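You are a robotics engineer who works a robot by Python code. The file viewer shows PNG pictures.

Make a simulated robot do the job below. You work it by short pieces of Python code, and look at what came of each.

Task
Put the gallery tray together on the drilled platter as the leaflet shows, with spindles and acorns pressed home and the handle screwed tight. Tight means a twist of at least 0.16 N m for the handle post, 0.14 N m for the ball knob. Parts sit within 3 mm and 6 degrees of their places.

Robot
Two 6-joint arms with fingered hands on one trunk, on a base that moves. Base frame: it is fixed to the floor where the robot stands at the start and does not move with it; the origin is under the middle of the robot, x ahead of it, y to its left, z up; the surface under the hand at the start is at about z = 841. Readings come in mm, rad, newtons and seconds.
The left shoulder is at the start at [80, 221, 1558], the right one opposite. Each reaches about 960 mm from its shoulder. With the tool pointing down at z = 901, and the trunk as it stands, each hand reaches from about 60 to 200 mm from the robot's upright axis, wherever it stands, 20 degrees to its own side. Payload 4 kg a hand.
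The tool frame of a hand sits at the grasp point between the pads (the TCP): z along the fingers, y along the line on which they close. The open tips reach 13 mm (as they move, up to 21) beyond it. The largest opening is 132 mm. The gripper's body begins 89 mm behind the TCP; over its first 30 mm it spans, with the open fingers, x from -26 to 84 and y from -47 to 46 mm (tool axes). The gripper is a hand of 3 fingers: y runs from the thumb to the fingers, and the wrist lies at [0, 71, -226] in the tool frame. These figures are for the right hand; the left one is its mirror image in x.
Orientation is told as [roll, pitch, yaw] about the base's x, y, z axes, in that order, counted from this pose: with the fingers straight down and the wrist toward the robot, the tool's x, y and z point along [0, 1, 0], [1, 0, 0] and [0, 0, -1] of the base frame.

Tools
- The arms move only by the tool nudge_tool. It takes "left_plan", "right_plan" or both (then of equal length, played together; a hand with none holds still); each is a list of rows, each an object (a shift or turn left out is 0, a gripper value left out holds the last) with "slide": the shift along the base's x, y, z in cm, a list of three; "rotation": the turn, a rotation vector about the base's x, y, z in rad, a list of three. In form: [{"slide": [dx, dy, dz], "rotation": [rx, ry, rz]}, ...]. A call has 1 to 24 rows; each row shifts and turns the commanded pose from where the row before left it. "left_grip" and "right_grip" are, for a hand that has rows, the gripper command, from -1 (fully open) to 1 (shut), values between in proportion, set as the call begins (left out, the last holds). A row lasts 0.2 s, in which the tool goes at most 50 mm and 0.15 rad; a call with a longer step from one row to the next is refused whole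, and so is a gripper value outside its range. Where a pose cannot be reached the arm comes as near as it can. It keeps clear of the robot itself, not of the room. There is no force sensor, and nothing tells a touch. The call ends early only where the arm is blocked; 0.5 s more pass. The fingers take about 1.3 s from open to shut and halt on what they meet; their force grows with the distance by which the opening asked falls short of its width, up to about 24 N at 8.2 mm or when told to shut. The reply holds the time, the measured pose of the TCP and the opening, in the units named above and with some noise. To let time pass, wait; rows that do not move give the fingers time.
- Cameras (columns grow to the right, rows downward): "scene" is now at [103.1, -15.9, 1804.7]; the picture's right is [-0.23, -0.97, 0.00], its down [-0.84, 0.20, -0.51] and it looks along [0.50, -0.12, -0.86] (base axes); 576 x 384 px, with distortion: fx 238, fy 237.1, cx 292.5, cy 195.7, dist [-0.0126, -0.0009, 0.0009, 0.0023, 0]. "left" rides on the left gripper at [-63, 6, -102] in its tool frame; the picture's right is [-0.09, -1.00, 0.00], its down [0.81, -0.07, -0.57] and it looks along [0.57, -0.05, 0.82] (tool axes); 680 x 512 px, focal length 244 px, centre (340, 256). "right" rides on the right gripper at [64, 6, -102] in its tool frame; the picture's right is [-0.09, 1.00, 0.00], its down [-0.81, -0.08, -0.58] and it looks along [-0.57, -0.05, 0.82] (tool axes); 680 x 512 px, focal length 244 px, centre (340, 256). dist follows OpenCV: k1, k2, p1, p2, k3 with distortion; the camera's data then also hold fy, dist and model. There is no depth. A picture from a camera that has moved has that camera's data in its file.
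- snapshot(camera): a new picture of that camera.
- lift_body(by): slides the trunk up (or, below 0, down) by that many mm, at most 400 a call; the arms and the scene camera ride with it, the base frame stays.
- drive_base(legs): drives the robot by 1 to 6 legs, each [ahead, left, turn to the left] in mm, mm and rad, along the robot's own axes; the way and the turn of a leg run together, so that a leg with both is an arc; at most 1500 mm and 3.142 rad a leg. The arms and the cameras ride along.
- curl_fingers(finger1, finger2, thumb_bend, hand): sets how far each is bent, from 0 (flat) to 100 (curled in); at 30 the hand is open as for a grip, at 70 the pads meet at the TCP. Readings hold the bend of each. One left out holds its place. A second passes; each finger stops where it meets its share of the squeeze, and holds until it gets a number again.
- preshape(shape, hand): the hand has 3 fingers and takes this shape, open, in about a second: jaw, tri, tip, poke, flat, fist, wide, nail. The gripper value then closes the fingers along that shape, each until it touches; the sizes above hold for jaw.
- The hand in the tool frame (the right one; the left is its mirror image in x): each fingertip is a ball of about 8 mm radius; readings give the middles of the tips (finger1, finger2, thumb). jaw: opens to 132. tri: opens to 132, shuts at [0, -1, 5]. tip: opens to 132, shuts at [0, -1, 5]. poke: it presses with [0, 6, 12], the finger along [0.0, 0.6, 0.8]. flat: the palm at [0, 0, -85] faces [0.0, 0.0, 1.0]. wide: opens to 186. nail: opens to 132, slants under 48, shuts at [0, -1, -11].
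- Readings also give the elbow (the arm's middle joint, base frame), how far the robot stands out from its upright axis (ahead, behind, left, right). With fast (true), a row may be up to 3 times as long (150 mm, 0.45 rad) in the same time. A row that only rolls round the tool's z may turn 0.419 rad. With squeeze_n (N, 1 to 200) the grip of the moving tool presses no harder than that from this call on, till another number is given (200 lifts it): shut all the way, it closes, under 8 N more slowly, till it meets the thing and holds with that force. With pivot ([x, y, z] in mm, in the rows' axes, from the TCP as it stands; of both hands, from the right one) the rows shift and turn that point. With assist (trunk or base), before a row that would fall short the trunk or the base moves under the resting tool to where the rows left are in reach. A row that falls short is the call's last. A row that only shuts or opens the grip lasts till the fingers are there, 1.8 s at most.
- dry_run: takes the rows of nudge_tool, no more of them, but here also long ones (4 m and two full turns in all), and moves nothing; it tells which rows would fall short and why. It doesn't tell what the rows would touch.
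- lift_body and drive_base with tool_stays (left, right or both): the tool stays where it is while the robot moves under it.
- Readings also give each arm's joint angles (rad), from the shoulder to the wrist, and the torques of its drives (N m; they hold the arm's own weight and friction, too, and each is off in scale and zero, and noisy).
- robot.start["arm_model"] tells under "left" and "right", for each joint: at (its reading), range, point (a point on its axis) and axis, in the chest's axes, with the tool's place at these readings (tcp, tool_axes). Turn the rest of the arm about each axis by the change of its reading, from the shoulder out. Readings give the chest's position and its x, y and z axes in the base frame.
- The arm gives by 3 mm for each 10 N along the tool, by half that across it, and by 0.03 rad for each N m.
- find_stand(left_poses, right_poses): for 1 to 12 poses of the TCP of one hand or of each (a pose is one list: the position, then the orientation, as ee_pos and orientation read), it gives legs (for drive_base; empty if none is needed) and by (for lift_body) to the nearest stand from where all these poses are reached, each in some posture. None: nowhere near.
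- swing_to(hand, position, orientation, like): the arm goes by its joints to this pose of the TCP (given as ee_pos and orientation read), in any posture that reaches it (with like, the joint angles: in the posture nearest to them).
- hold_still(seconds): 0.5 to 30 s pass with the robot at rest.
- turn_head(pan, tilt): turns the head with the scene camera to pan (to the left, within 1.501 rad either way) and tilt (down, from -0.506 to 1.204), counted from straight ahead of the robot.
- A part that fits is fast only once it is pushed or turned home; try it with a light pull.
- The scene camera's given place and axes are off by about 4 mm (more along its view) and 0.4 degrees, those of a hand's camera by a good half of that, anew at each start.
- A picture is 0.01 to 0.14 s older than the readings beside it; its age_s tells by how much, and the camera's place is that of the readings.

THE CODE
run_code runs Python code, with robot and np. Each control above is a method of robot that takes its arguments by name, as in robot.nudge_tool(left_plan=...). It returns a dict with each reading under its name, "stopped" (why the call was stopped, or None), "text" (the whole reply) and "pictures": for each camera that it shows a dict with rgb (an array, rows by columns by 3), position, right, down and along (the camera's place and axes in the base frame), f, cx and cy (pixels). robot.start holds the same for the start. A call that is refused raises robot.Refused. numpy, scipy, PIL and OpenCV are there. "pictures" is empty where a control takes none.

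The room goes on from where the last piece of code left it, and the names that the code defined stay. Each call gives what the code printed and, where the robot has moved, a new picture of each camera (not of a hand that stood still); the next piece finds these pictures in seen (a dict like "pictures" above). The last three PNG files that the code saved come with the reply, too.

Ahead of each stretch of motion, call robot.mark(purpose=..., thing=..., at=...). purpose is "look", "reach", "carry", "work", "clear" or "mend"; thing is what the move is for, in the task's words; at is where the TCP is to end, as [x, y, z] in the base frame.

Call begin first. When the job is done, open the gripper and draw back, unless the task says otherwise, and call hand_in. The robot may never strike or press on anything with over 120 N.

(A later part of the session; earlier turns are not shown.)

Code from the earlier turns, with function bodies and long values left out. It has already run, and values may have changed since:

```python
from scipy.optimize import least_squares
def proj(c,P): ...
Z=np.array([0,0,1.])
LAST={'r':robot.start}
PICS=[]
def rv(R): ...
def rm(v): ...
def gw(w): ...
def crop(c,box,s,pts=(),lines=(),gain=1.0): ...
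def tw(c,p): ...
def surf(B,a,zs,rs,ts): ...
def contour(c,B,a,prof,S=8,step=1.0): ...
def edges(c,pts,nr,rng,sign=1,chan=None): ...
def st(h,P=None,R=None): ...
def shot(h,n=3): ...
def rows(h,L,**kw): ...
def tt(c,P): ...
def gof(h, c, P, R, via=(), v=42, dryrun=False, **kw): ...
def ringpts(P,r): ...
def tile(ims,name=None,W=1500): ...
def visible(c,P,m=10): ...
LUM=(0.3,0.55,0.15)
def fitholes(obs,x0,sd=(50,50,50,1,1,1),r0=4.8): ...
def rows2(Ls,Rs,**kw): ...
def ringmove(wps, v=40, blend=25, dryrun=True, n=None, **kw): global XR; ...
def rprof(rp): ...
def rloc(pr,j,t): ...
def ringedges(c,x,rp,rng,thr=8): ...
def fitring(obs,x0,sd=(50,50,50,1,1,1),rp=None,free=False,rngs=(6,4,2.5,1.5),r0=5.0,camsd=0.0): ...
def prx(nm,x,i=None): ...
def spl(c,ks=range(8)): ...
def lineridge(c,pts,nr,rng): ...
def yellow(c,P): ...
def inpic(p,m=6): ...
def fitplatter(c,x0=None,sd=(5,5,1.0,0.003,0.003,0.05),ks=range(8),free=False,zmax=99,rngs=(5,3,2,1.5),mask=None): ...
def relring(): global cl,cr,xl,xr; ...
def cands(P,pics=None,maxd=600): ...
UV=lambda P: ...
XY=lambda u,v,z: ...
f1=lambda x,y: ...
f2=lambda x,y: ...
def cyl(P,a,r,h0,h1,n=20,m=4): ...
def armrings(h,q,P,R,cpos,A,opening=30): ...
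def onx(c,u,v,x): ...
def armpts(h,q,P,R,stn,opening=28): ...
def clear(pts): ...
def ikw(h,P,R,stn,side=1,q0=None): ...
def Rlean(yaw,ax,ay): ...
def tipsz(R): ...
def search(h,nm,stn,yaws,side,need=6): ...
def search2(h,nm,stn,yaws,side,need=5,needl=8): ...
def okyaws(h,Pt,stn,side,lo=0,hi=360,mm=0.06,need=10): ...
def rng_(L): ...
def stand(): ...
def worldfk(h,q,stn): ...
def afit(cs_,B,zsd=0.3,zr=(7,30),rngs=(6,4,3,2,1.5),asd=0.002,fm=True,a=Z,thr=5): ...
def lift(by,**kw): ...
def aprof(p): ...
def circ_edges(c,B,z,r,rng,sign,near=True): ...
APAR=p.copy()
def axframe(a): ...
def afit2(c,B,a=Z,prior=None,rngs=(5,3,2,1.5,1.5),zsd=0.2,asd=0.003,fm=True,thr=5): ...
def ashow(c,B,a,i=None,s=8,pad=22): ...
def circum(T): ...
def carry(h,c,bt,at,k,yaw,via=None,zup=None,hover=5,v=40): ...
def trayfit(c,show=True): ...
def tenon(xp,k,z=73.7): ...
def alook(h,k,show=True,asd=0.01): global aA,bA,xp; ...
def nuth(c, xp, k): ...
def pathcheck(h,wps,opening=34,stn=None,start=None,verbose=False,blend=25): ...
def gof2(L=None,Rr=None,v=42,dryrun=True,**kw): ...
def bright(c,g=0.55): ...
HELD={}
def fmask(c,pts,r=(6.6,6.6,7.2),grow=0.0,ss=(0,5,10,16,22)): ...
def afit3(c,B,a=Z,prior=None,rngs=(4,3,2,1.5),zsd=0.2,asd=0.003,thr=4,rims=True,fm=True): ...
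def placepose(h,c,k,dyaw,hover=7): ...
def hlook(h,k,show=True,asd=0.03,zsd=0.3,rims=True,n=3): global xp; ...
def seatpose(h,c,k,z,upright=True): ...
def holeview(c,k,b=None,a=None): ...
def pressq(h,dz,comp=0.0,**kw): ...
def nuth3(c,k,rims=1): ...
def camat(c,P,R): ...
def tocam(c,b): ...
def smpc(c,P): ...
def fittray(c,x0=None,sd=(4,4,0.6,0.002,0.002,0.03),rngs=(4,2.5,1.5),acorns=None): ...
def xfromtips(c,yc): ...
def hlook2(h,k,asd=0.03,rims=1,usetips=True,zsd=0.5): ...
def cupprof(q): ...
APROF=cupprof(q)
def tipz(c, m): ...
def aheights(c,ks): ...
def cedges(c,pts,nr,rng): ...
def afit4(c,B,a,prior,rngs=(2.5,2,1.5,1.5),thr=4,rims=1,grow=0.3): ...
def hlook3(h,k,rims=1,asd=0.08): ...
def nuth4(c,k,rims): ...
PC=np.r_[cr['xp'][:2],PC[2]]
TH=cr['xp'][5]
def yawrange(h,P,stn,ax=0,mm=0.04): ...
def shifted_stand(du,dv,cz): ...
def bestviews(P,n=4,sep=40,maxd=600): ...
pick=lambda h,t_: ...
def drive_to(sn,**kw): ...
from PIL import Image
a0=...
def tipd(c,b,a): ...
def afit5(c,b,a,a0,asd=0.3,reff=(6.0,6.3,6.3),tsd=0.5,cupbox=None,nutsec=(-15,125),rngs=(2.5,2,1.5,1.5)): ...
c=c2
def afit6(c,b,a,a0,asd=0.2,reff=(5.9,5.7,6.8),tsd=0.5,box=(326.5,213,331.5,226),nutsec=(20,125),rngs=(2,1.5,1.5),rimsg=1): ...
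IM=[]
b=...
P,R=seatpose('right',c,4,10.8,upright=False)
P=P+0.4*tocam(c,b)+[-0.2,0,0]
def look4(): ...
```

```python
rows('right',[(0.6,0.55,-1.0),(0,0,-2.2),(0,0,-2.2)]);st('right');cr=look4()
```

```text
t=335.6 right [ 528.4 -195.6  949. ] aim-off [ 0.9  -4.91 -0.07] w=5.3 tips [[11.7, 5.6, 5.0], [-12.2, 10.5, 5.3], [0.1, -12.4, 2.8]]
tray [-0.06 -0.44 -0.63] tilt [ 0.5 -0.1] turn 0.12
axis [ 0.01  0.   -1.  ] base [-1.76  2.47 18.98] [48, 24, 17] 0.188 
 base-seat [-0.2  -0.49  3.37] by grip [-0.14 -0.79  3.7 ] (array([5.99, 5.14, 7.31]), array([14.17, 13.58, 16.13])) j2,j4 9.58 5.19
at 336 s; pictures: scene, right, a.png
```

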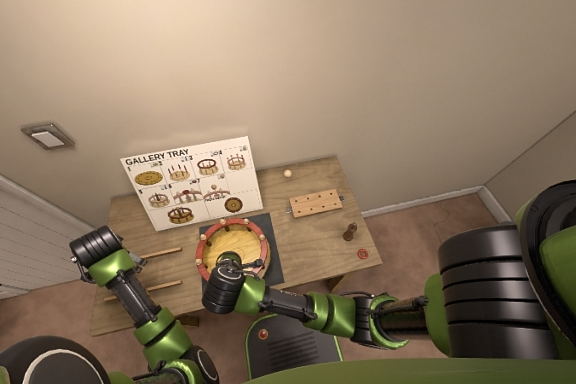

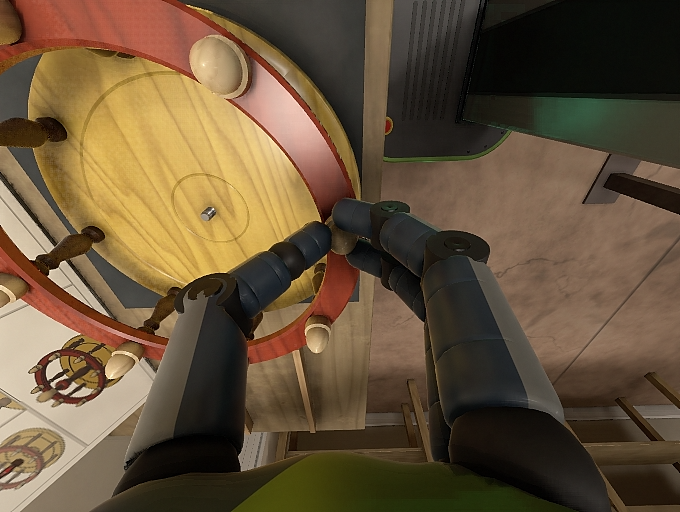

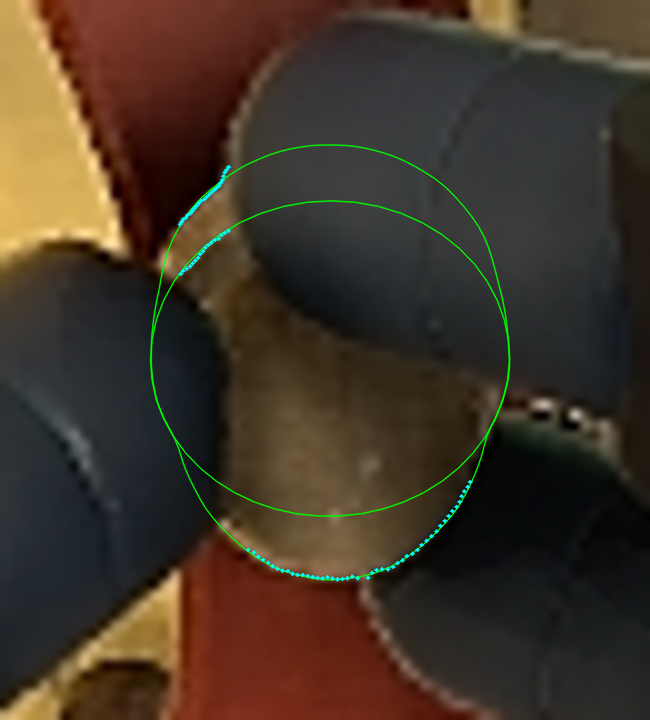

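```python
robot.mark(purpose='work',thing='acorn',at=[float(x) for x in cr['tp']-[0,0,5]])
pressq('right',12.0,1.5,right_grip=1,squeeze_n=11);cr=look4();print(nuth4(cr,4,-1))
```

```text
t=336.8 right [ 527.4 -194.2  947.2] aim-off [ 0.48 -2.12 10.13] w=7.9 tips [[12.0, 5.8, 4.0], [-12.0, 10.6, 4.0], [-0.4, -9.5, 2.6]]
tray [-0.16  0.72  0.13] tilt [-0.7 -0.5] turn 0.05
axis [-0.11 -0.06 -0.99] base [-0.27  3.7  17.94] [49, 23, 10] 0.348 
 base-seat [-1.64 -2.14  1.31] by grip [-0.78 -0.71  0.57] (array([5.96, 4.89, 4.72]), array([12.31, 14.74, 15.98])) j2,j4 1.94 1.4
2.81
at 337 s; pictures: scene, right, a.png
```

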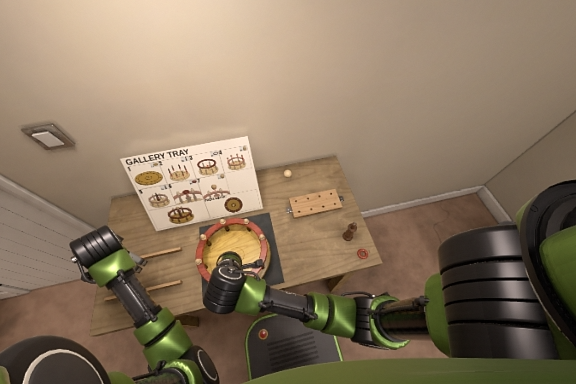

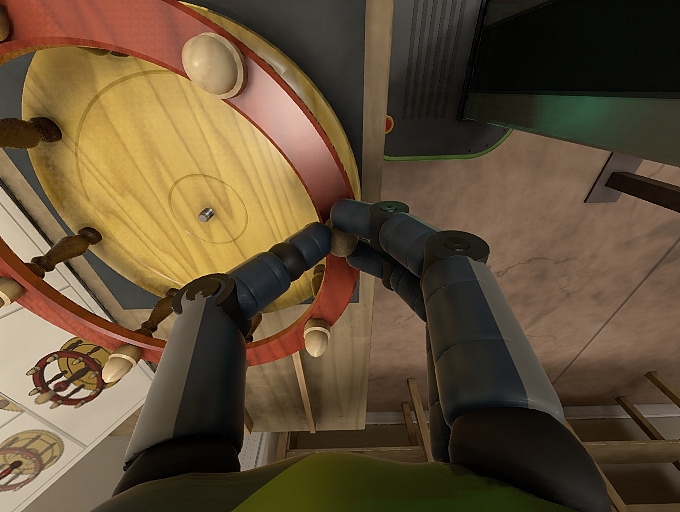

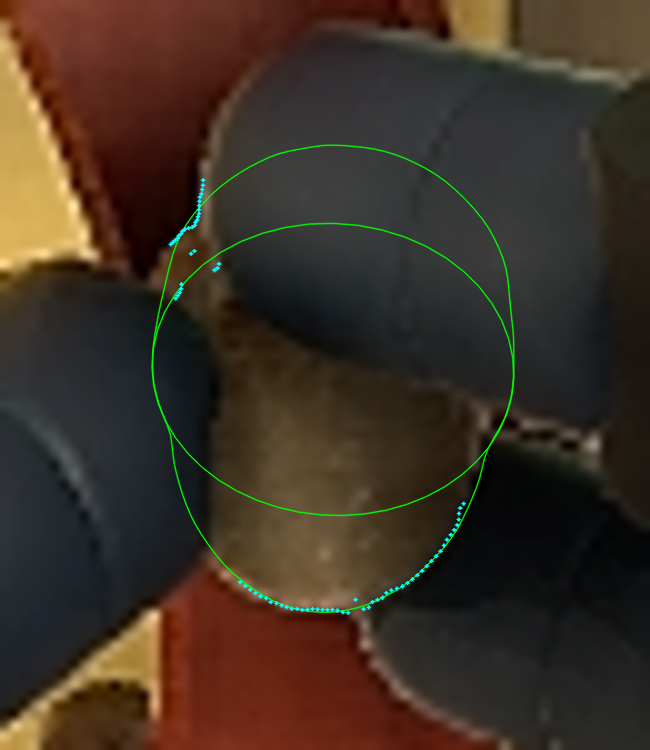

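```python
def nutonly(c,k,sec=(35,120)):
    S=tenon(c['xp'],k,66.3);z=1.0
    for rng in (3,2,1.5):
        b=S+z*Z;ctr=proj(c,(b+15*Z)[None])[0]
        pts,nr,zs,rs,ts=contour(c,b,Z,APROF,step=0.6);ang=np.degrees(np.arctan2(*(pts-ctr).T[::-1]))
        s1,g1=edges(c,pts,nr,rng,-1,(0,1,0));s2,g2=edges(c,pts,nr,rng,1,(1,-1,0))
        qo=smpc(c,pts+3*nr);red=qo[:,0]>1.5*qo[:,1];s=np.where(red,s2,s1);g=np.where(red,g2,g1)
        ok=(ang>sec[0])&(ang<sec[1])&(g>4);E=(pts+s[:,None]*nr)[ok];loc=surf(b,Z,zs,rs,ts)[ok]-b;N=nr[ok];tc=tocam(c,S);sd=np.cross(Z,tc)
        so=least_squares(lambda x:np.r_[((proj(c,S+x[0]*Z+x[1]*sd+loc)-E)*N).sum(1),x[1]/0.5],[z,0],loss='soft_l1',f_scale=0.5);z=so.x[0]
    return so.x.round(2)
print([nutonly(c_,4) for c_ in PICS[-4:] if 'xp' in c_])
for j in range(3):
    c=shot('right',6);c['xp'],it=fittray(c);print(nutonly(c,4),tt(c,tenon(c['xp'],4,66.3)))
print([tt(c_,tenon(c_['xp'],4,66.3)) for c_ in PICS[-7:] if 'xp' in c_])
```

```text
[array([ 0.83, -0.25]), array([1.29, 0.14]), array([ 2.8 , -0.08]), array([ 1.97, -0.46])]
[ 1.91 -0.46] [-1.95  1.56 19.2 ]
[ 1.9  -0.48] [-1.95  1.56 19.2 ]
[ 1.91 -0.46] [-1.95  1.57 19.19]
[array([-3.46,  0.93, 28.82]), array([-2.55,  1.07, 28.2 ]), array([-2.25,  2.1 , 22.33]), array([-1.95,  1.56, 19.19]), array([-1.95,  1.56, 19.2 ]), array([-1.95,  1.56, 19.2 ]), array([-1.95,  1.57, 19.19])]
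at 337 s; pictures: none, as the robot has not moved
```

```python
pressq('right',-12.5,-1.5);cr=look4();print(nutonly(cr,4),tt(cr,tenon(cr['xp'],4,66.3)))
```

```text
t=338.5 right [ 526.7 -195.2  947.8] aim-off [-0.8  -4.51 -1.77] w=4.0 tips [[11.4, 3.2, 4.0], [-11.6, 12.3, 5.2], [-0.2, -10.3, 3.4]]
tray [-0.85 -0.13 -1.11] tilt [0.1 0.3] turn 0.07
axis [-0.09  0.03 -1.  ] base [-0.46  2.83 20.12] [49, 0, 6] 0.205 
 base-seat [-0.55 -1.91  1.64] by grip [-0.46 -0.83  3.08] (array([6.01, 5.92, 6.01]), array([14.95, 16.12, 16.28])) j2,j4 10.78 6.01
[ 1.53 -0.8 ] [-2.19  1.79 21.71]
at 338 s; pictures: scene, right, a.png
```

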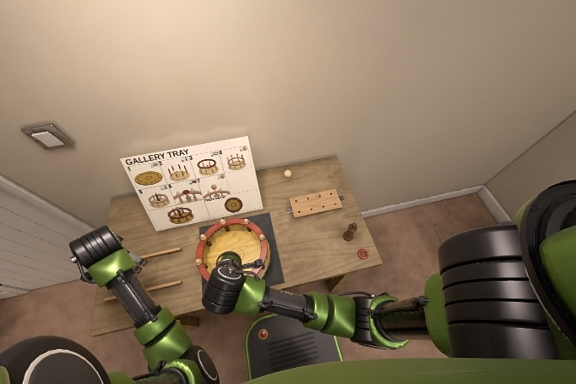

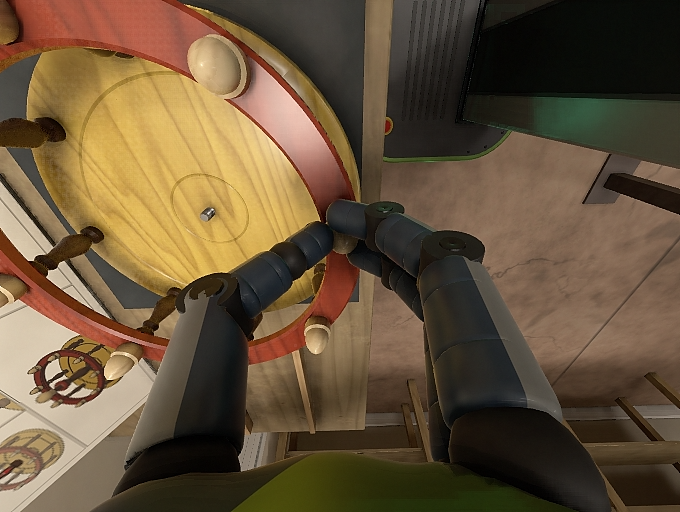

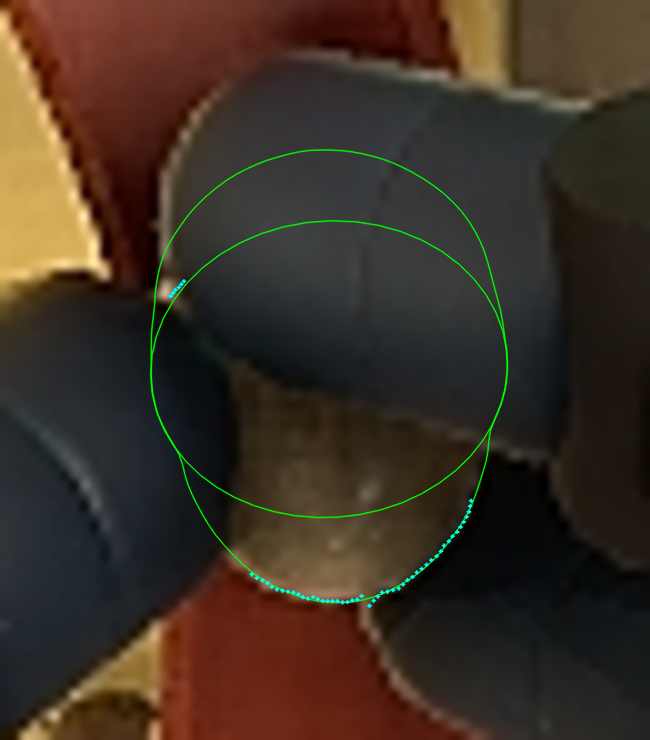

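```python
robot.mark(purpose='clear',thing='acorn',at=[float(x) for x in cr['tp']+[0,0,40]])
rows('right',[(0,0,0)],right_grip=gw(32));st('right')
cr=shot('right',8);cr['xp'],it=fittray(cr);prx('tray',cr['xp']-np.r_[PC,0,0,TH]);S=tenon(cr['xp'],4,66.3)
b,a,i=afit4(cr,S+Z,Z,lambda b,a:np.r_[(b-S)[:2]/0.05,a[:2]/0.03,(b-S)[2]/5],rims=-1);print(b-S,a,i['n'],i['rms'],nutonly(cr,4))
IM=[ashow(i['c'],b,a,i,8,22)]
b,a,i=afit4(cr,S+Z,Z,lambda b,a:np.r_[(b-S)[:2]/1.5,a[:2]/0.01,(b-S)[2]/5],rims=-1);print(b-S,a,i['n'],i['rms'])
print(aheights(cr,[5,3,2]))
tile(IM)
```

```text
t=339.6 right [ 528.6 -196.2  950.3] aim-off [ 1.1  -5.51  0.73] w=33.1 tips [[11.5, 24.5, 5.0], [-12.2, 23.5, 5.1], [-0.2, -23.4, 4.2]]
tray [-0.31 -0.27 -0.06] tilt [0.6 0. ] turn 0.07
[-0.08 -0.02  2.83] [-0.06 -0.03  1.  ] 224 0.3678092965125907 [ 2.15 -0.57]
[-0.75 -0.13  2.5 ] [-0.01 -0.01  1.  ] 223 0.33731862903591947
acorn 5 [-0.41 -0.19  1.62] [-0.03  0.02] 219 0.29
acorn 3 [0.07 0.04 1.64] [-0.01 -0.02] 148 0.29
acorn 2 [0.04 0.   1.14] [ 0.   -0.03] 99 0.31
[array([[[186, 108,  89],
        [186, 108,  90],
        [187, 108,  90],
        ...,
        [ 55,  52,  46],
        [ 55,  52,  46],
        [ 55,  52,  46]],

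       [[186, 108,  89],
        [186, 108,  90],
        [187, 108,  90],
        ...,
        [ 55,  52,  46],
        [ 55,  52,  46],
        [ 55,  52,  46]],

       [[186, 108,  89],
        [186, 108,  90],
        [187, 108,  90],
        ...,
        [ 55,  52,  46],
        [ 55,  52,  46],
        [ 55,  52,  46]],

       ...,

       [[255, 221, 125],
        [255, 221, 125],
        [255, 222, 126],
        ...,
        [255, 195, 177],
        [255, 195, 177],
        [255, 195, 177]],

       [[255, 221, 125],
        [255, 221, 125],
        [255, 222, 126],
        ...,
        [255, 195, 177],
        [255, 195, 177],
        [255, 195, 177]],

       [[255, 221, 125],
        [255, 221, 125],
        [255, 222, 126],
        ...,
        [255, 195, 177],
        [255, 195, 177],
        [255, 195, 177]]], shape=(492, 474, 3), dtype=uint8), array([[[164, 135,  98],
        [164, 136,  98],
        [165, 136,  98],
        ...,
        [162,  66,  43],
        [162,  66,  43],
        [162,  66,  43]],

       [[164, 135,  98],
        [164, 136,  98],
        [165, 136,  98],
        ...,
        [162,  66,  43],
        [162,  66,  43],
        [162,  66,  43]],

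       [[164, 135,  98],
        [164, 136,  98],
        [165, 136,  98],
        ...,
        [162,  66,  43],
        [162,  66,  43],
        [162,  66,  43]],

       ...,

       [[244, 197, 143],
        [244, 197, 143],
        [243, 196, 142],
        ...,
        [165, 137, 100],
        [165, 137, 100],
        [165, 137, 100]],

       [[244, 197, 143],
        [244, 197, 143],
        [243, 196, 142],
        ...,
        [165, 137, 100],
        [165, 137, 100],
        [165, 137, 100]],

       [[244, 197, 143],
        [244, 197, 143],
        [243, 196, 142],
        ...,
        [165, 137, 100],
        [165, 137, 100],
        [165, 137, 100]]], shape=(330, 264, 3), dtype=uint8), array([[[ 33,  30,  25],
        [ 33,  30,  25],
        [ 33,  30,  25],
        ...,
        [178,  83,  57],
        [178,  83,  57],
        [178,  83,  57]],

       [[ 33,  30,  25],
        [ 33,  30,  25],
        [ 33,  30,  25],
        ...,
        [178,  83,  57],
        [178,  83,  57],
        [178,  83,  57]],

       [[ 33,  30,  25],
        [ 33,  30,  25],
        [ 33,  30,  25],
        ...,
        [178,  83,  57],
        [178,  83,  57],
        [178,  83,  57]],

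       ...,

       [[ 20,  25,  22],
        [ 20,  25,  22],
        [ 20,  25,  22],
        ...,
        [142, 115,  82],
        [142, 115,  82],
        [142, 115,  82]],

       [[ 20,  25,  22],
        [ 20,  25,  22],
        [ 20,  25,  22],
        ...,
        [142, 115,  82],
        [142, 115,  82],
        [142, 115,  82]],

       [[ 20,  25,  22],
        [ 20,  25,  22],
        [ 20,  25,  22],
        ...,
        [142, 115,  82],
        [142, 115,  82],
        [142, 115,  82]]], shape=(312, 270, 3), dtype=uint8)]
at 340 s; pictures: scene, right, v193.png
```

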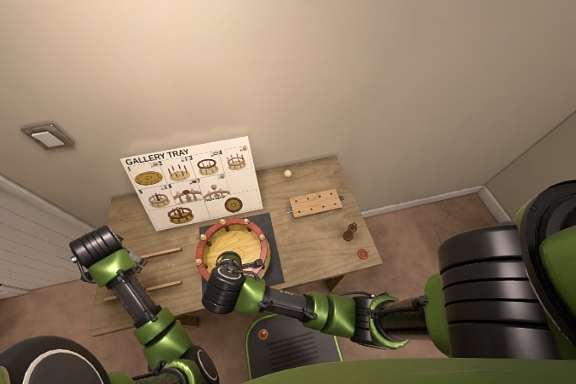

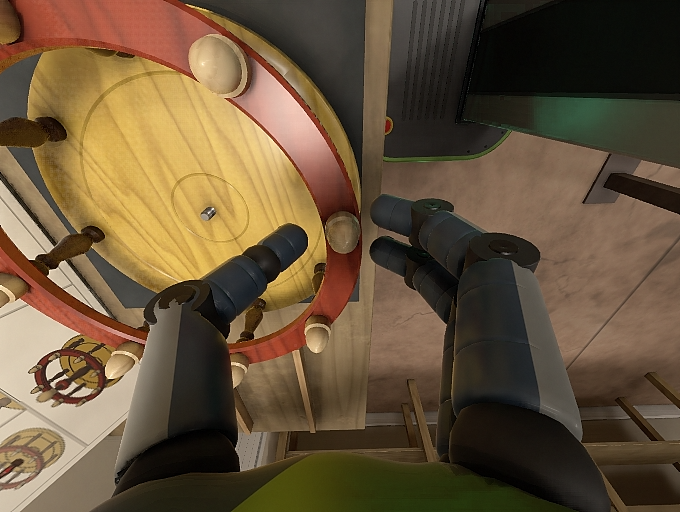

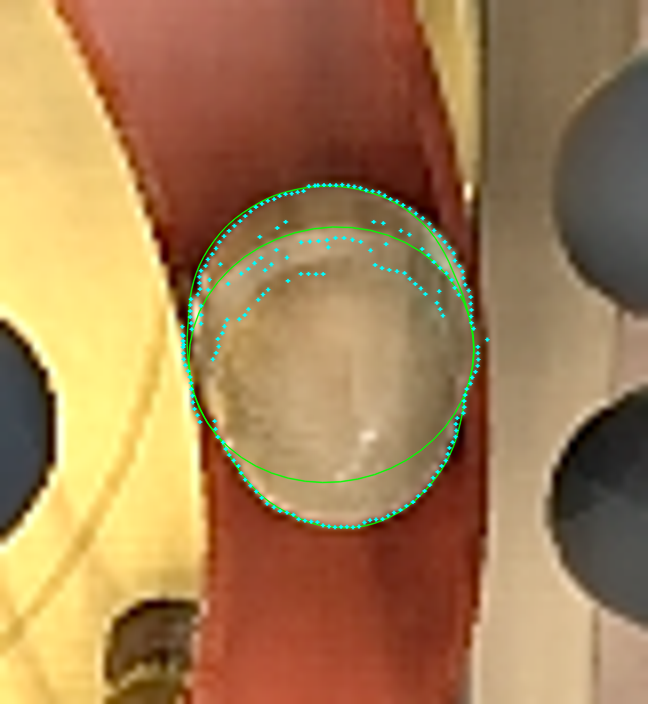

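```python
_=aheights(cr,[4,5,3,2,1])
for j,c_ in enumerate(PICS):
    if j>len(PICS)-110 and 'xp' in c_ and c_['rd'][c_['h']+'_grip_width']>25:
        k=int(np.argmin([np.linalg.norm((tenon(c_['xp'],k,66.3)-c_['tp'])[:2]) for k in range(8)]))
        print('---',j,c_['h'],round(c_['rd']['time'],1),'k',k,tt(c_,tenon(c_['xp'],k,66.3)))
```

```text
acorn 4 [-0.65 -0.14  2.67] [-0.02 -0.02] 158 0.25
acorn 5 [-0.41 -0.19  1.62] [-0.03  0.02] 219 0.29
acorn 3 [0.07 0.04 1.64] [-0.01 -0.02] 148 0.29
acorn 2 [0.04 0.   1.14] [ 0.   -0.03] 99 0.31
acorn 1 [-0.24  0.1   1.07] [ 0.   -0.04] 157 0.33
--- 184 right 251.9 k 6 [ 4.77  1.05 22.81]
--- 196 left 261.9 k 1 [-5.55 -0.74 22.27]
--- 236 right 302.8 k 5 [-0.86  3.19 24.18]
--- 246 left 314.9 k 2 [ 0.1   1.72 25.64]
--- 262 right 339.6 k 4 [-2.    1.94 22.35]
at 340 s; pictures: none, as the robot has not moved
```

```python
IM=[]
for j,k in ((184,6),(196,1),(236,5),(246,2),(262,4)):
    c_=PICS[j];print('---',j,c_['h'],k);ims=aheights(c_,[k,(k+1)%8,(k-1)%8]);IM.append(ims[0])
tile(IM)
```

```text
--- 184 right 6
acorn 6 [-0.01 -0.18  0.33] [ 0.   -0.01] 171 0.31
acorn 7 [-0.15  0.12  0.48] [-0.02 -0.01] 140 0.31
acorn 5 [-0.02 -0.01  0.08] [0.02 0.  ] 61 0.34
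--- 196 left 1
acorn 1 [-0.33 -0.06  1.37] [-0.02  0.  ] 149 0.28
acorn 2 [-0.12  0.13 -1.19] [-0.01  0.02] 41 0.35
acorn 0 [ 0.   -0.01  1.91] [-0.   -0.02] 55 0.29
--- 236 right 5
acorn 5 [-0.35  0.28  0.41] [-0.02 -0.03] 155 0.31
acorn 6 [-0.14  0.26  1.29] [-0.04  0.07] 36 0.31
acorn 4 [-0.15 -0.08 -0.8 ] [0.06 0.01] 67 0.41
--- 246 left 2
acorn 2 [0.01 0.13 0.87] [-0.    0.02] 94 0.24
acorn 3 [-0.28  0.31  0.85] [0.02 0.04] 153 0.21
acorn 1 [-0.1   0.08  0.95] [-0.02  0.01] 139 0.22
--- 262 right 4
acorn 4 [-0.65 -0.14  2.67] [-0.02 -0.02] 158 0.25
acorn 5 [-0.41 -0.19  1.62] [-0.03  0.02] 219 0.29
acorn 3 [0.07 0.04 1.64] [-0.01 -0.02] 148 0.29
at 340 s; pictures: v194.png
```

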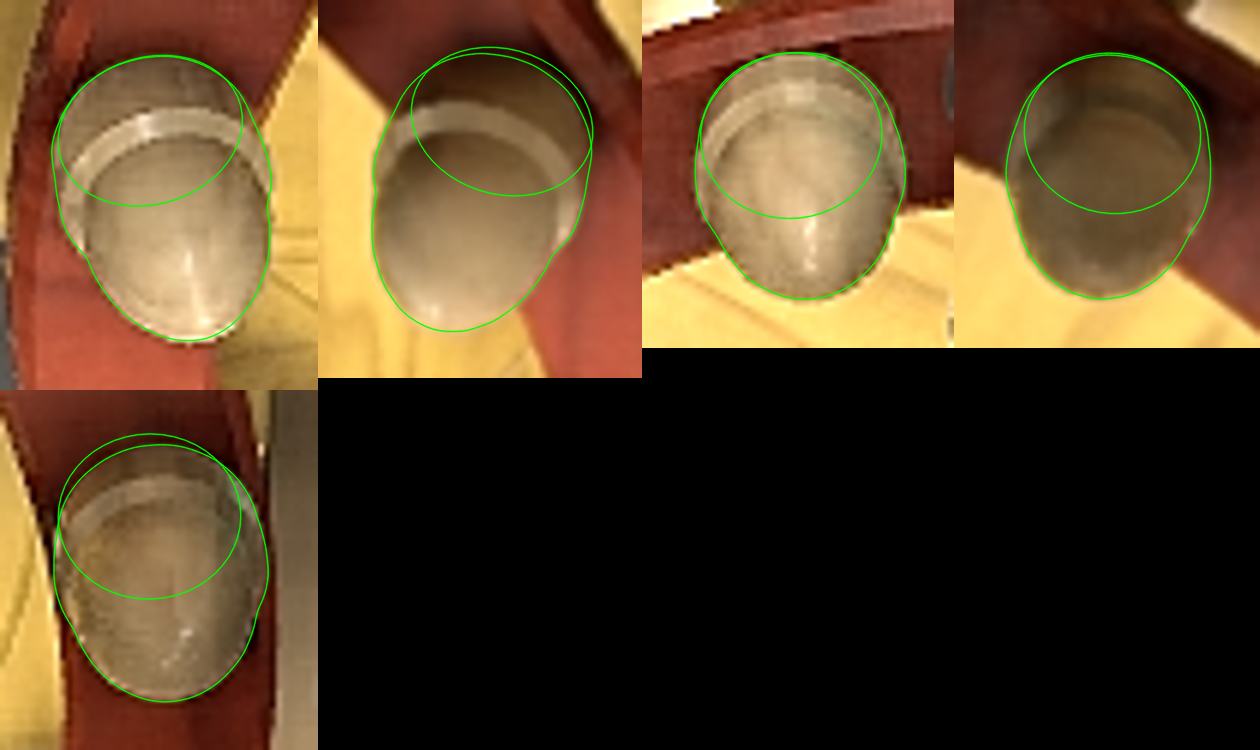

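```python
robot.mark(purpose='mend',thing='acorn',at=[float(x) for x in cr['tp']-[0,0,4]])
S=tenon(cr['xp'],4,66.3)+[-0.5,-0.2,0];e=tt(cr,S);print(e)
d=cr['tR']@np.array([e[0]*0.8,(e[1]-3.0)*0.8,0.8]);print(d)
rows('right',[tuple(d)],right_grip=gw(27))
rows('right',[(0,0,0)],right_grip=1,squeeze_n=11);st('right');tq0=LAST['r']['right_joint torques']
cr=shot('right',6);cr['xp'],it=fittray(cr);print(nutonly(cr,4),tt(cr,tenon(cr['xp'],4,66.3)),tq0)
```

```text
[-1.93  2.48 22.36]
[ 0.    1.58 -0.83]
t=341.9 right [ 528.2 -193.5  949.2] aim-off [ 0.7  -4.39  0.47] w=7.1 tips [[12.3, 9.2, 5.6], [-12.3, 11.1, 5.0], [0.1, -9.8, 2.0]]
[ 2.46 -0.49] [-0.14  2.65 21.55] [0.94, 10.12, -1.55, 6.18, -0.33, 0.02, 0.27]
at 342 s; pictures: scene, right
```

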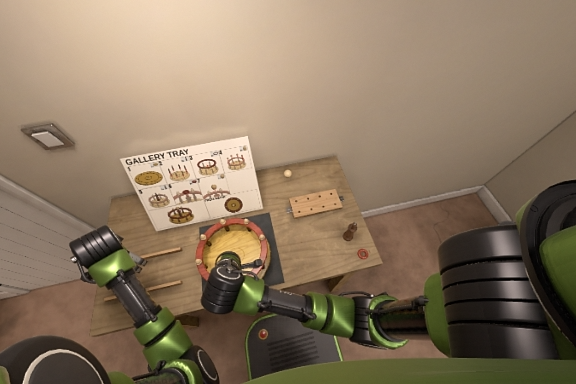

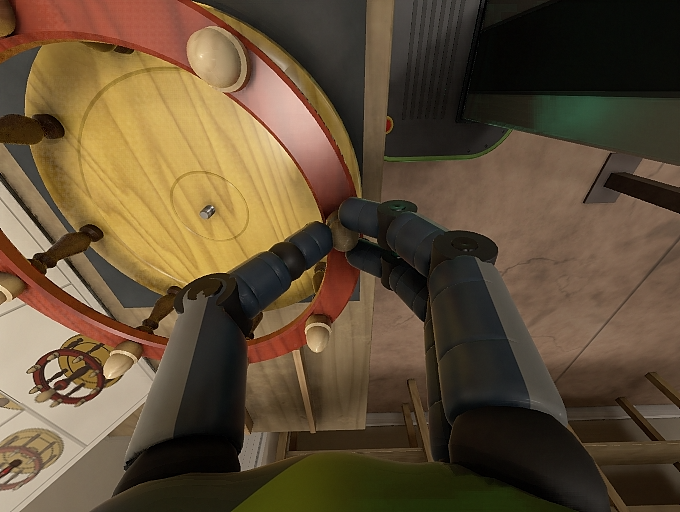

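```python
pressq('right',16.5,2.2,right_grip=1,squeeze_n=14);tq1=LAST['r']['right_joint torques']
cr=shot('right',6);cr['xp'],it=fittray(cr);print(nutonly(cr,4),tt(cr,tenon(cr['xp'],4,66.3)),np.array(tq1)-tq0);prx('tray',cr['xp']-np.r_[PC,0,0,TH])
Image.fromarray(np.asarray(ashow(cr,tenon(cr['xp'],4,66.3+0.8),Z,None,10,14))).save('a.png')
```

```text
t=343.4 right [ 527.9 -193.   946.3] aim-off [ 1.24 -1.86 14.07] w=9.8 tips [[11.6, 8.9, 4.2], [-12.4, 11.3, 4.2], [0.6, -9.5, 2.5]]
[ 2.42 -0.9 ] [ 0.2   2.24 18.64] [  0.07 -15.3    0.09  -9.53   1.45  -0.5    0.04]
tray [ 0.16  0.23 -0.22] tilt [ 0.8 -0.6] turn -0.04
at 343 s; pictures: scene, a.png
```

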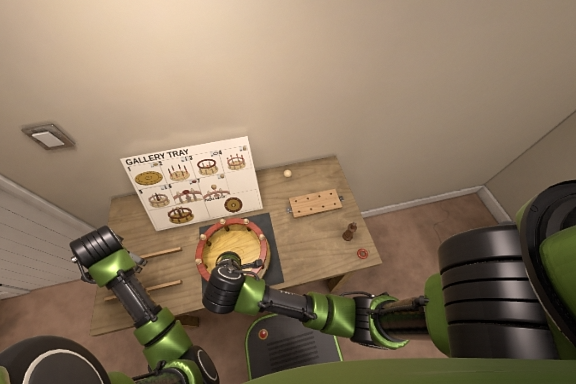

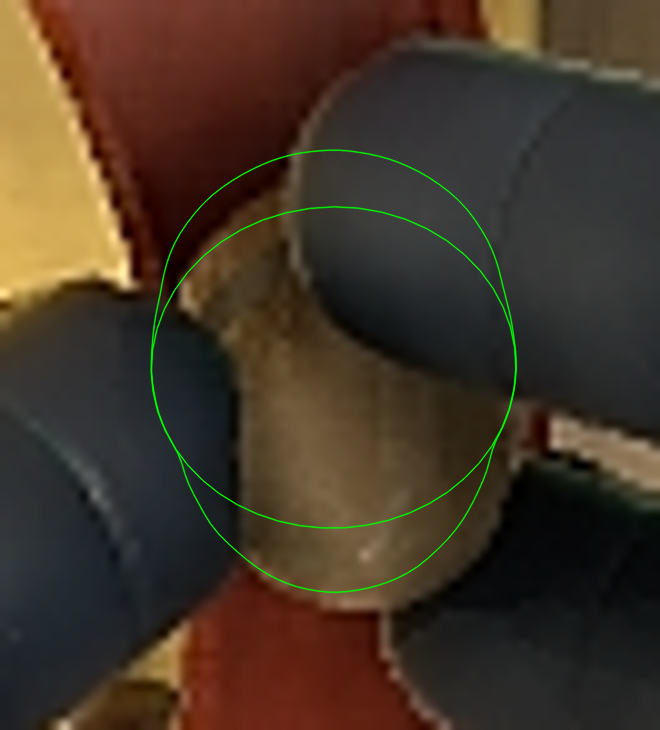

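```python
for j,c_ in enumerate(PICS):
    if j>160 and 'xp' in c_ and c_['rd'][c_['h']+'_grip_width']<25:
        k=int(np.argmin([np.linalg.norm((tenon(c_['xp'],k,66.3)-c_['tp'])[:2]) for k in range(8)]));e=tt(c_,tenon(c_['xp'],k,66.3))
        off=c_['tp0']-c_['cmd'][0]
        if e[2]<24:
            T=np.array(c_['rd'][c_['h']+'_fingertips']);zt=[round(float((tw(c_,t)-tenon(c_['xp'],k,66.3))[2]),1) for t in T]
            print(j,c_['h'][0],'k',k,'seat in tool',e,'offz',round(off[2],1),'tip z',zt,'R',round(tipz(c_,0),2),'nut',nutonly(c_,k) if c_['h']=='right' else '')
```

```text
180 r k 6 seat in tool [ 3.48  0.59 21.75] offz -1.1 tip z [15.2, 20.3, 17.1] R 14.35 nut [1.46 0.12]
181 r k 6 seat in tool [ 3.23  0.76 18.85] offz 1.1 tip z [14.5, 17.7, 14.4] R 13.91 nut [ 0.18 -0.57]
182 r k 6 seat in tool [ 2.68  1.06 17.94] offz 5.6 tip z [13.4, 16.7, 12.9] R 13.5 nut [-0.34 -0.66]
183 r k 6 seat in tool [ 4.52  0.91 21.9 ] offz -2.8 tip z [16.3, 21.4, 17.1] R 13.33 nut [0.46 0.08]
190 l k 1 seat in tool [-4.64 -0.86 22.46] offz 0.8 tip z [18.2, 22.1, 16.5] R 14.18 nut 
192 l k 1 seat in tool [-4.02  0.51 18.71] offz 5.0 tip z [11.8, 17.3, 14.1] R 13.62 nut 
193 l k 1 seat in tool [-3.85  0.6  17.93] offz 8.5 tip z [12.8, 18.4, 13.3] R 13.82 nut 
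194 l k 1 seat in tool [-5.18 -0.76 21.3 ] offz 0.5 tip z [15.7, 20.5, 17.1] R 13.56 nut 
209 r k 0 seat in tool [-2.02  1.21 20.14] offz 4.2 tip z [15.2, 16.1, 17.3] R 13.77 nut [ 0.3  -0.99]
210 r k 0 seat in tool [-2.05  1.02 19.12] offz 8.0 tip z [14.4, 14.2, 16.3] R 13.56 nut [-0.04 -0.79]
211 r k 0 seat in tool [-2.02  2.07 22.53] offz -1.6 tip z [18.1, 17.6, 19.6] R 13.56 nut [ 0.95 -0.34]
220 l k 3 seat in tool [-0.39  0.33 21.69] offz 5.0 tip z [18.0, 19.6, 16.9] R 13.03 nut 
221 l k 3 seat in tool [-0.09  0.85 19.99] offz 7.4 tip z [16.1, 17.8, 16.7] R 13.23 nut 
222 l k 3 seat in tool [ 0.23  0.04 21.64] offz -1.9 tip z [16.5, 18.6, 17.0] R 13.68 nut 
231 r k 5 seat in tool [-0.32  1.95 19.83] offz 2.2 tip z [16.3, 16.1, 16.2] R 13.65 nut [ 1.05 -0.19]
233 r k 5 seat in tool [-0.23  1.66 18.74] offz 6.4 tip z [15.2, 15.0, 15.1] R 13.65 nut [ 0.94 -0.35]
234 r k 5 seat in tool [-0.94  3.05 21.44] offz -2.7 tip z [17.1, 16.7, 17.3] R 13.58 nut [0.69 0.12]
243 l k 2 seat in tool [-0.57  0.95 20.47] offz 7.9 tip z [15.6, 16.0, 17.2] R 13.26 nut 
244 l k 2 seat in tool [-0.43  1.04 20.48] offz 10.3 tip z [15.6, 16.0, 17.2] R 13.26 nut 
245 l k 2 seat in tool [ 0.53  2.   23.25] offz -0.9 tip z [17.6, 17.2, 20.0] R 13.09 nut 
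256 r k 4 seat in tool [-2.25  2.1  22.33] offz -0.1 tip z [17.6, 17.0, 19.3] R 13.79 nut [ 2.8  -0.08]
257 r k 4 seat in tool [-1.95  1.56 19.19] offz 10.1 tip z [15.5, 15.2, 16.4] R 12.98 nut [ 1.97 -0.46]
258 r k 4 seat in tool [-1.95  1.56 19.2 ] offz 10.1 tip z [15.5, 15.2, 16.5] R 12.98 nut [ 1.91 -0.46]
259 r k 4 seat in tool [-1.95  1.56 19.2 ] offz 10.1 tip z [15.5, 15.2, 16.5] R 12.98 nut [ 1.9  -0.48]
260 r k 4 seat in tool [-1.95  1.57 19.19] offz 10.1 tip z [15.5, 15.2, 16.4] R 12.98 nut [ 1.91 -0.46]
261 r k 4 seat in tool [-2.19  1.79 21.71] offz -1.8 tip z [18.0, 16.5, 18.1] R 13.56 nut [ 1.53 -0.8 ]
263 r k 4 seat in tool [-0.14  2.65 21.55] offz 0.5 tip z [16.3, 16.5, 19.3] R 13.46 nut [ 2.46 -0.49]
264 r k 4 seat in tool [ 0.2   2.24 18.64] offz 14.1 tip z [14.6, 14.5, 16.0] R 13.37 nut [ 2.42 -0.9 ]
at 343 s; pictures: none, as the robot has not moved
```

```python
robot.mark(purpose='work',thing='acorn',at=[float(x) for x in cr['tp']+[0,0,4]])
pressq('right',-19.0,-2.2,right_grip=1,squeeze_n=14);tq1=LAST['r']['right_joint torques']
cr=shot('right',6);cr['xp'],it=fittray(cr);print(nutonly(cr,4),tt(cr,tenon(cr['xp'],4,66.3)),np.array(tq1)-tq0,tipz(cr,0));prx('tray',cr['xp']-np.r_[PC,0,0,TH])
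Image.fromarray(np.asarray(ashow(cr,tenon(cr['xp'],4,66.3+0.8),Z,None,10,14))).save('a.png')
```

```text
t=345.4 right [ 526.6 -193.4  953. ] aim-off [-0.9  -4.29  1.77] w=7.2 tips [[12.1, 8.0, 5.2], [-12.0, 11.3, 5.2], [0.2, -8.8, 2.5]]
[ 4.2  -0.07] [-0.34  2.09 24.54] [-0.09  1.35  0.3  -0.04  0.11  0.   -0.17] 13.079081298509747
tray [-0.96  0.5   0.42] tilt [-1.1 -0. ] turn 0.12
at 345 s; pictures: scene, right, a.png
```

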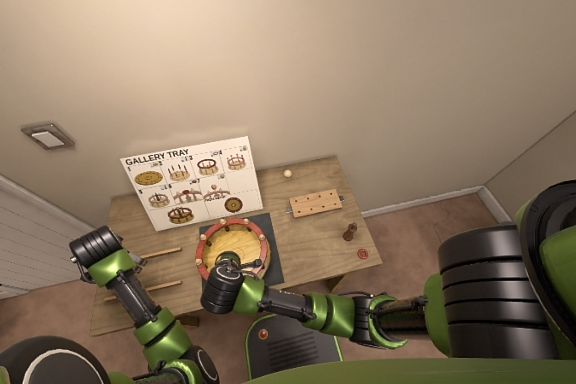

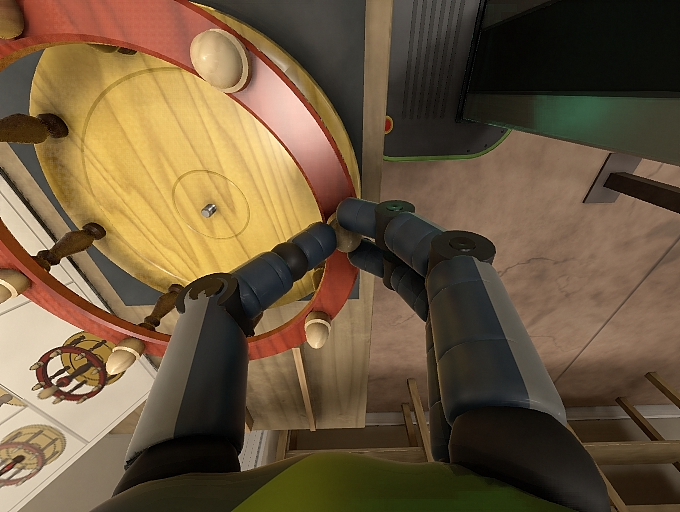

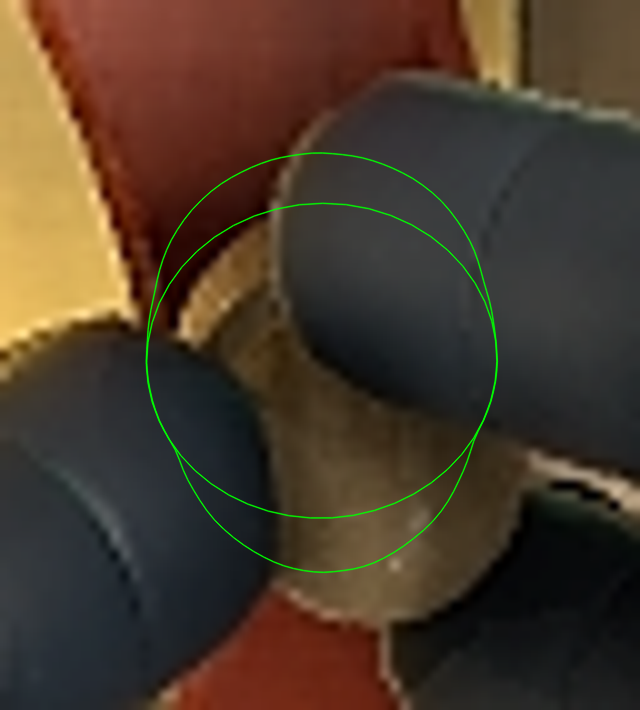

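```python
IM=[]
for j in (256,257,262,263,264,265):
    c_=PICS[j];S=tenon(c_['xp'],4,66.3)
    if j==262:
        b,a,i=afit4(c_,S+[-0.6,0,2.6],Z,lambda b,a:np.r_[a[:2]/0.1,(b-S-[0,0,2.5])/[3,1,3]],rims=1);print(j,b-S,a,i['n'],i['rms']);IM.append(ashow(c_,b,a,i,8,10));continue
    T=np.array(c_['rd']['right_fingertips']);T[:2,0]=[12,-12];T[2,0]=0;cc=circum(T)
    bt=np.array([cc[0],cc[1]+0.8,18.5 if j!=264 else 16.5]);box=(322,210,333,228)
    b,a,i=afit6(c_,tw(c_,bt),Z,Z,asd=0.1,box=box,rngs=(3,2,1.5,1.5))
    print(j,'circ',np.round(cc,2),'base in tool',tt(c_,b),'b-S',b-S,'axis',a[:2],i['n'],round(i['rms'],2),tipd(c_,b,a))
    IM.append(ashow(c_,b,a,i,8,10))
tile(IM)
```

```text
256 circ [-1.27  1.84 13.79] base in tool [-2.28  1.75 18.77] b-S [0.37 0.2  3.55] axis [-0.02 -0.04] [48, 42, 24] 0.19 (array([6.03, 5.17, 7.2 ]), array([14.67, 13.38, 15.34]))
257 circ [-0.85  3.95 12.98] base in tool [-1.98  2.24 19.39] b-S [-0.67 -0.15 -0.18] axis [-0.09 -0.04] [42, 37, 12] 0.52 (array([5.96, 4.66, 5.83]), array([16.05, 15.94, 15.44]))
262 [-0.61 -0.33  3.26] [-0.01 -0.03  1.  ] 223 0.30488569184428865
263 circ [-0.47  4.15 13.46] base in tool [-1.07  2.77 20.47] b-S [-0.35  0.89  1.06] axis [-0.04 -0.01] [49, 46, 20] 0.26 (array([6.15, 5.71, 6.35]), array([15.47, 15.71, 17.74]))
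264 circ [-0.57  4.36 13.37] base in tool [-1.17  2.69 17.7 ] b-S [-0.78  1.22  0.94] axis [-0.06 -0.03] [48, 42, 17] 0.22 (array([5.97, 5.51, 5.4 ]), array([14.19, 13.86, 14.28]))
265 circ [-0.67  4.76 13.08] base in tool [-1.53  2.99 19.97] b-S [-1.12  1.03  4.56] axis [-0.1  -0.04] [48, 41, 19] 0.13 (array([5.71, 4.92, 6.1 ]), array([15.64, 15.34, 15.98]))
at 345 s; pictures: v195.png
```

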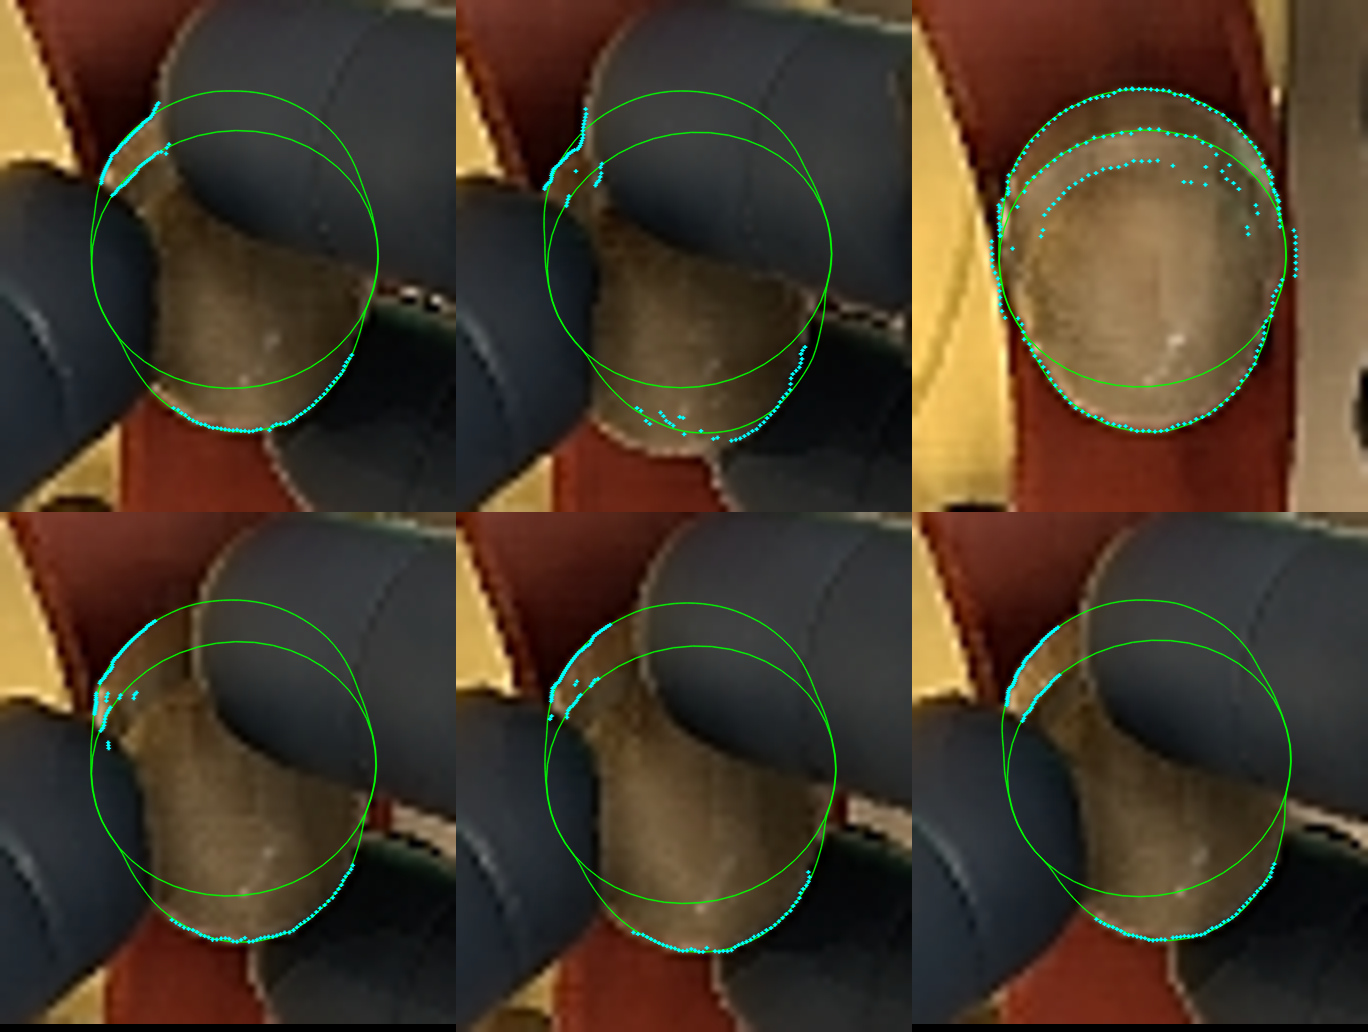

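```python
IM=[];L=[]
for j,c_ in enumerate(PICS[:252]):
    if j>165 and 'xp' in c_:
        S=tenon(c_['xp'],4,66.3);d=np.linalg.norm(S-c_['position'])
        if visible(c_,S+4*Z,6) and (S-c_['position'])@c_['along']>30: L.append((round(d),j,c_['h'],tocam(c_,S)[:2].round(2),round(float(np.degrees(np.arccos((c_['position']-S)[2]/d))))))
L.sort(key=lambda x:x[0])
for l in L: print(l)
```

```text
(151, 251, 'right', array([ 0.25, -0.97]), 23)
(166, 233, 'right', array([ 0.19, -0.98]), 43)
(167, 231, 'right', array([ 0.2 , -0.98]), 43)
(169, 234, 'right', array([ 0.2 , -0.98]), 43)
(170, 229, 'right', array([ 0.2 , -0.98]), 42)
(171, 236, 'right', array([ 0.2 , -0.98]), 42)
(174, 227, 'right', array([ 0.2 , -0.98]), 41)
(176, 225, 'right', array([ 0.19, -0.98]), 40)
(187, 179, 'right', array([ 0.52, -0.85]), 54)
(190, 171, 'right', array([ 0.54, -0.84]), 52)
(196, 221, 'left', array([0., 1.]), 53)
(197, 220, 'left', array([0.01, 1.  ]), 53)
(197, 222, 'left', array([0., 1.]), 53)
(200, 218, 'left', array([0., 1.]), 52)
(203, 216, 'left', array([0.01, 1.  ]), 50)
(207, 214, 'left', array([-0.09,  1.  ]), 46)
(226, 243, 'left', array([0.12, 0.99]), 57)
(226, 244, 'left', array([0.12, 0.99]), 57)
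(228, 245, 'left', array([0.12, 0.99]), 56)
(229, 242, 'left', array([0.13, 0.99]), 56)
(229, 246, 'left', array([0.13, 0.99]), 56)
(233, 241, 'left', array([0.12, 0.99]), 54)
(234, 240, 'left', array([0.13, 0.99]), 55)
(242, 238, 'left', array([0.08, 1.  ]), 60)
(259, 172, 'left', array([0.51, 0.86]), 59)
(269, 176, 'left', array([0.51, 0.86]), 64)
(270, 174, 'left', array([0.5 , 0.86]), 64)
(270, 178, 'left', array([0.51, 0.86]), 64)
(270, 185, 'left', array([0.51, 0.86]), 64)
(270, 192, 'left', array([0.48, 0.88]), 68)
(270, 193, 'left', array([0.48, 0.88]), 68)
(271, 194, 'left', array([0.48, 0.88]), 67)
(271, 196, 'left', array([0.48, 0.88]), 67)
(272, 190, 'left', array([0.48, 0.88]), 67)
(273, 188, 'left', array([0.48, 0.88]), 66)
(274, 186, 'left', array([0.47, 0.88]), 66)
at 345 s; pictures: none, as the robot has not moved
```

```python
def tenview(c_,k,s=16,r=4.0,top=7.4):
    S=tenon(c_['xp'],k,66.3);u=proj(c_,(S+4*Z)[None])[0].round().astype(int)
    return crop(c_,(u[0]-16,u[1]-16,u[0]+16,u[1]+16),s,lines=[proj(c_,ringpts(S,r)),proj(c_,ringpts(S+top*Z,r))],gain=1.6)
tile([tenview(PICS[j],4) for j in (233,236,179,221,216,246)])
```

```text
at 345 s; pictures: v196.png
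```

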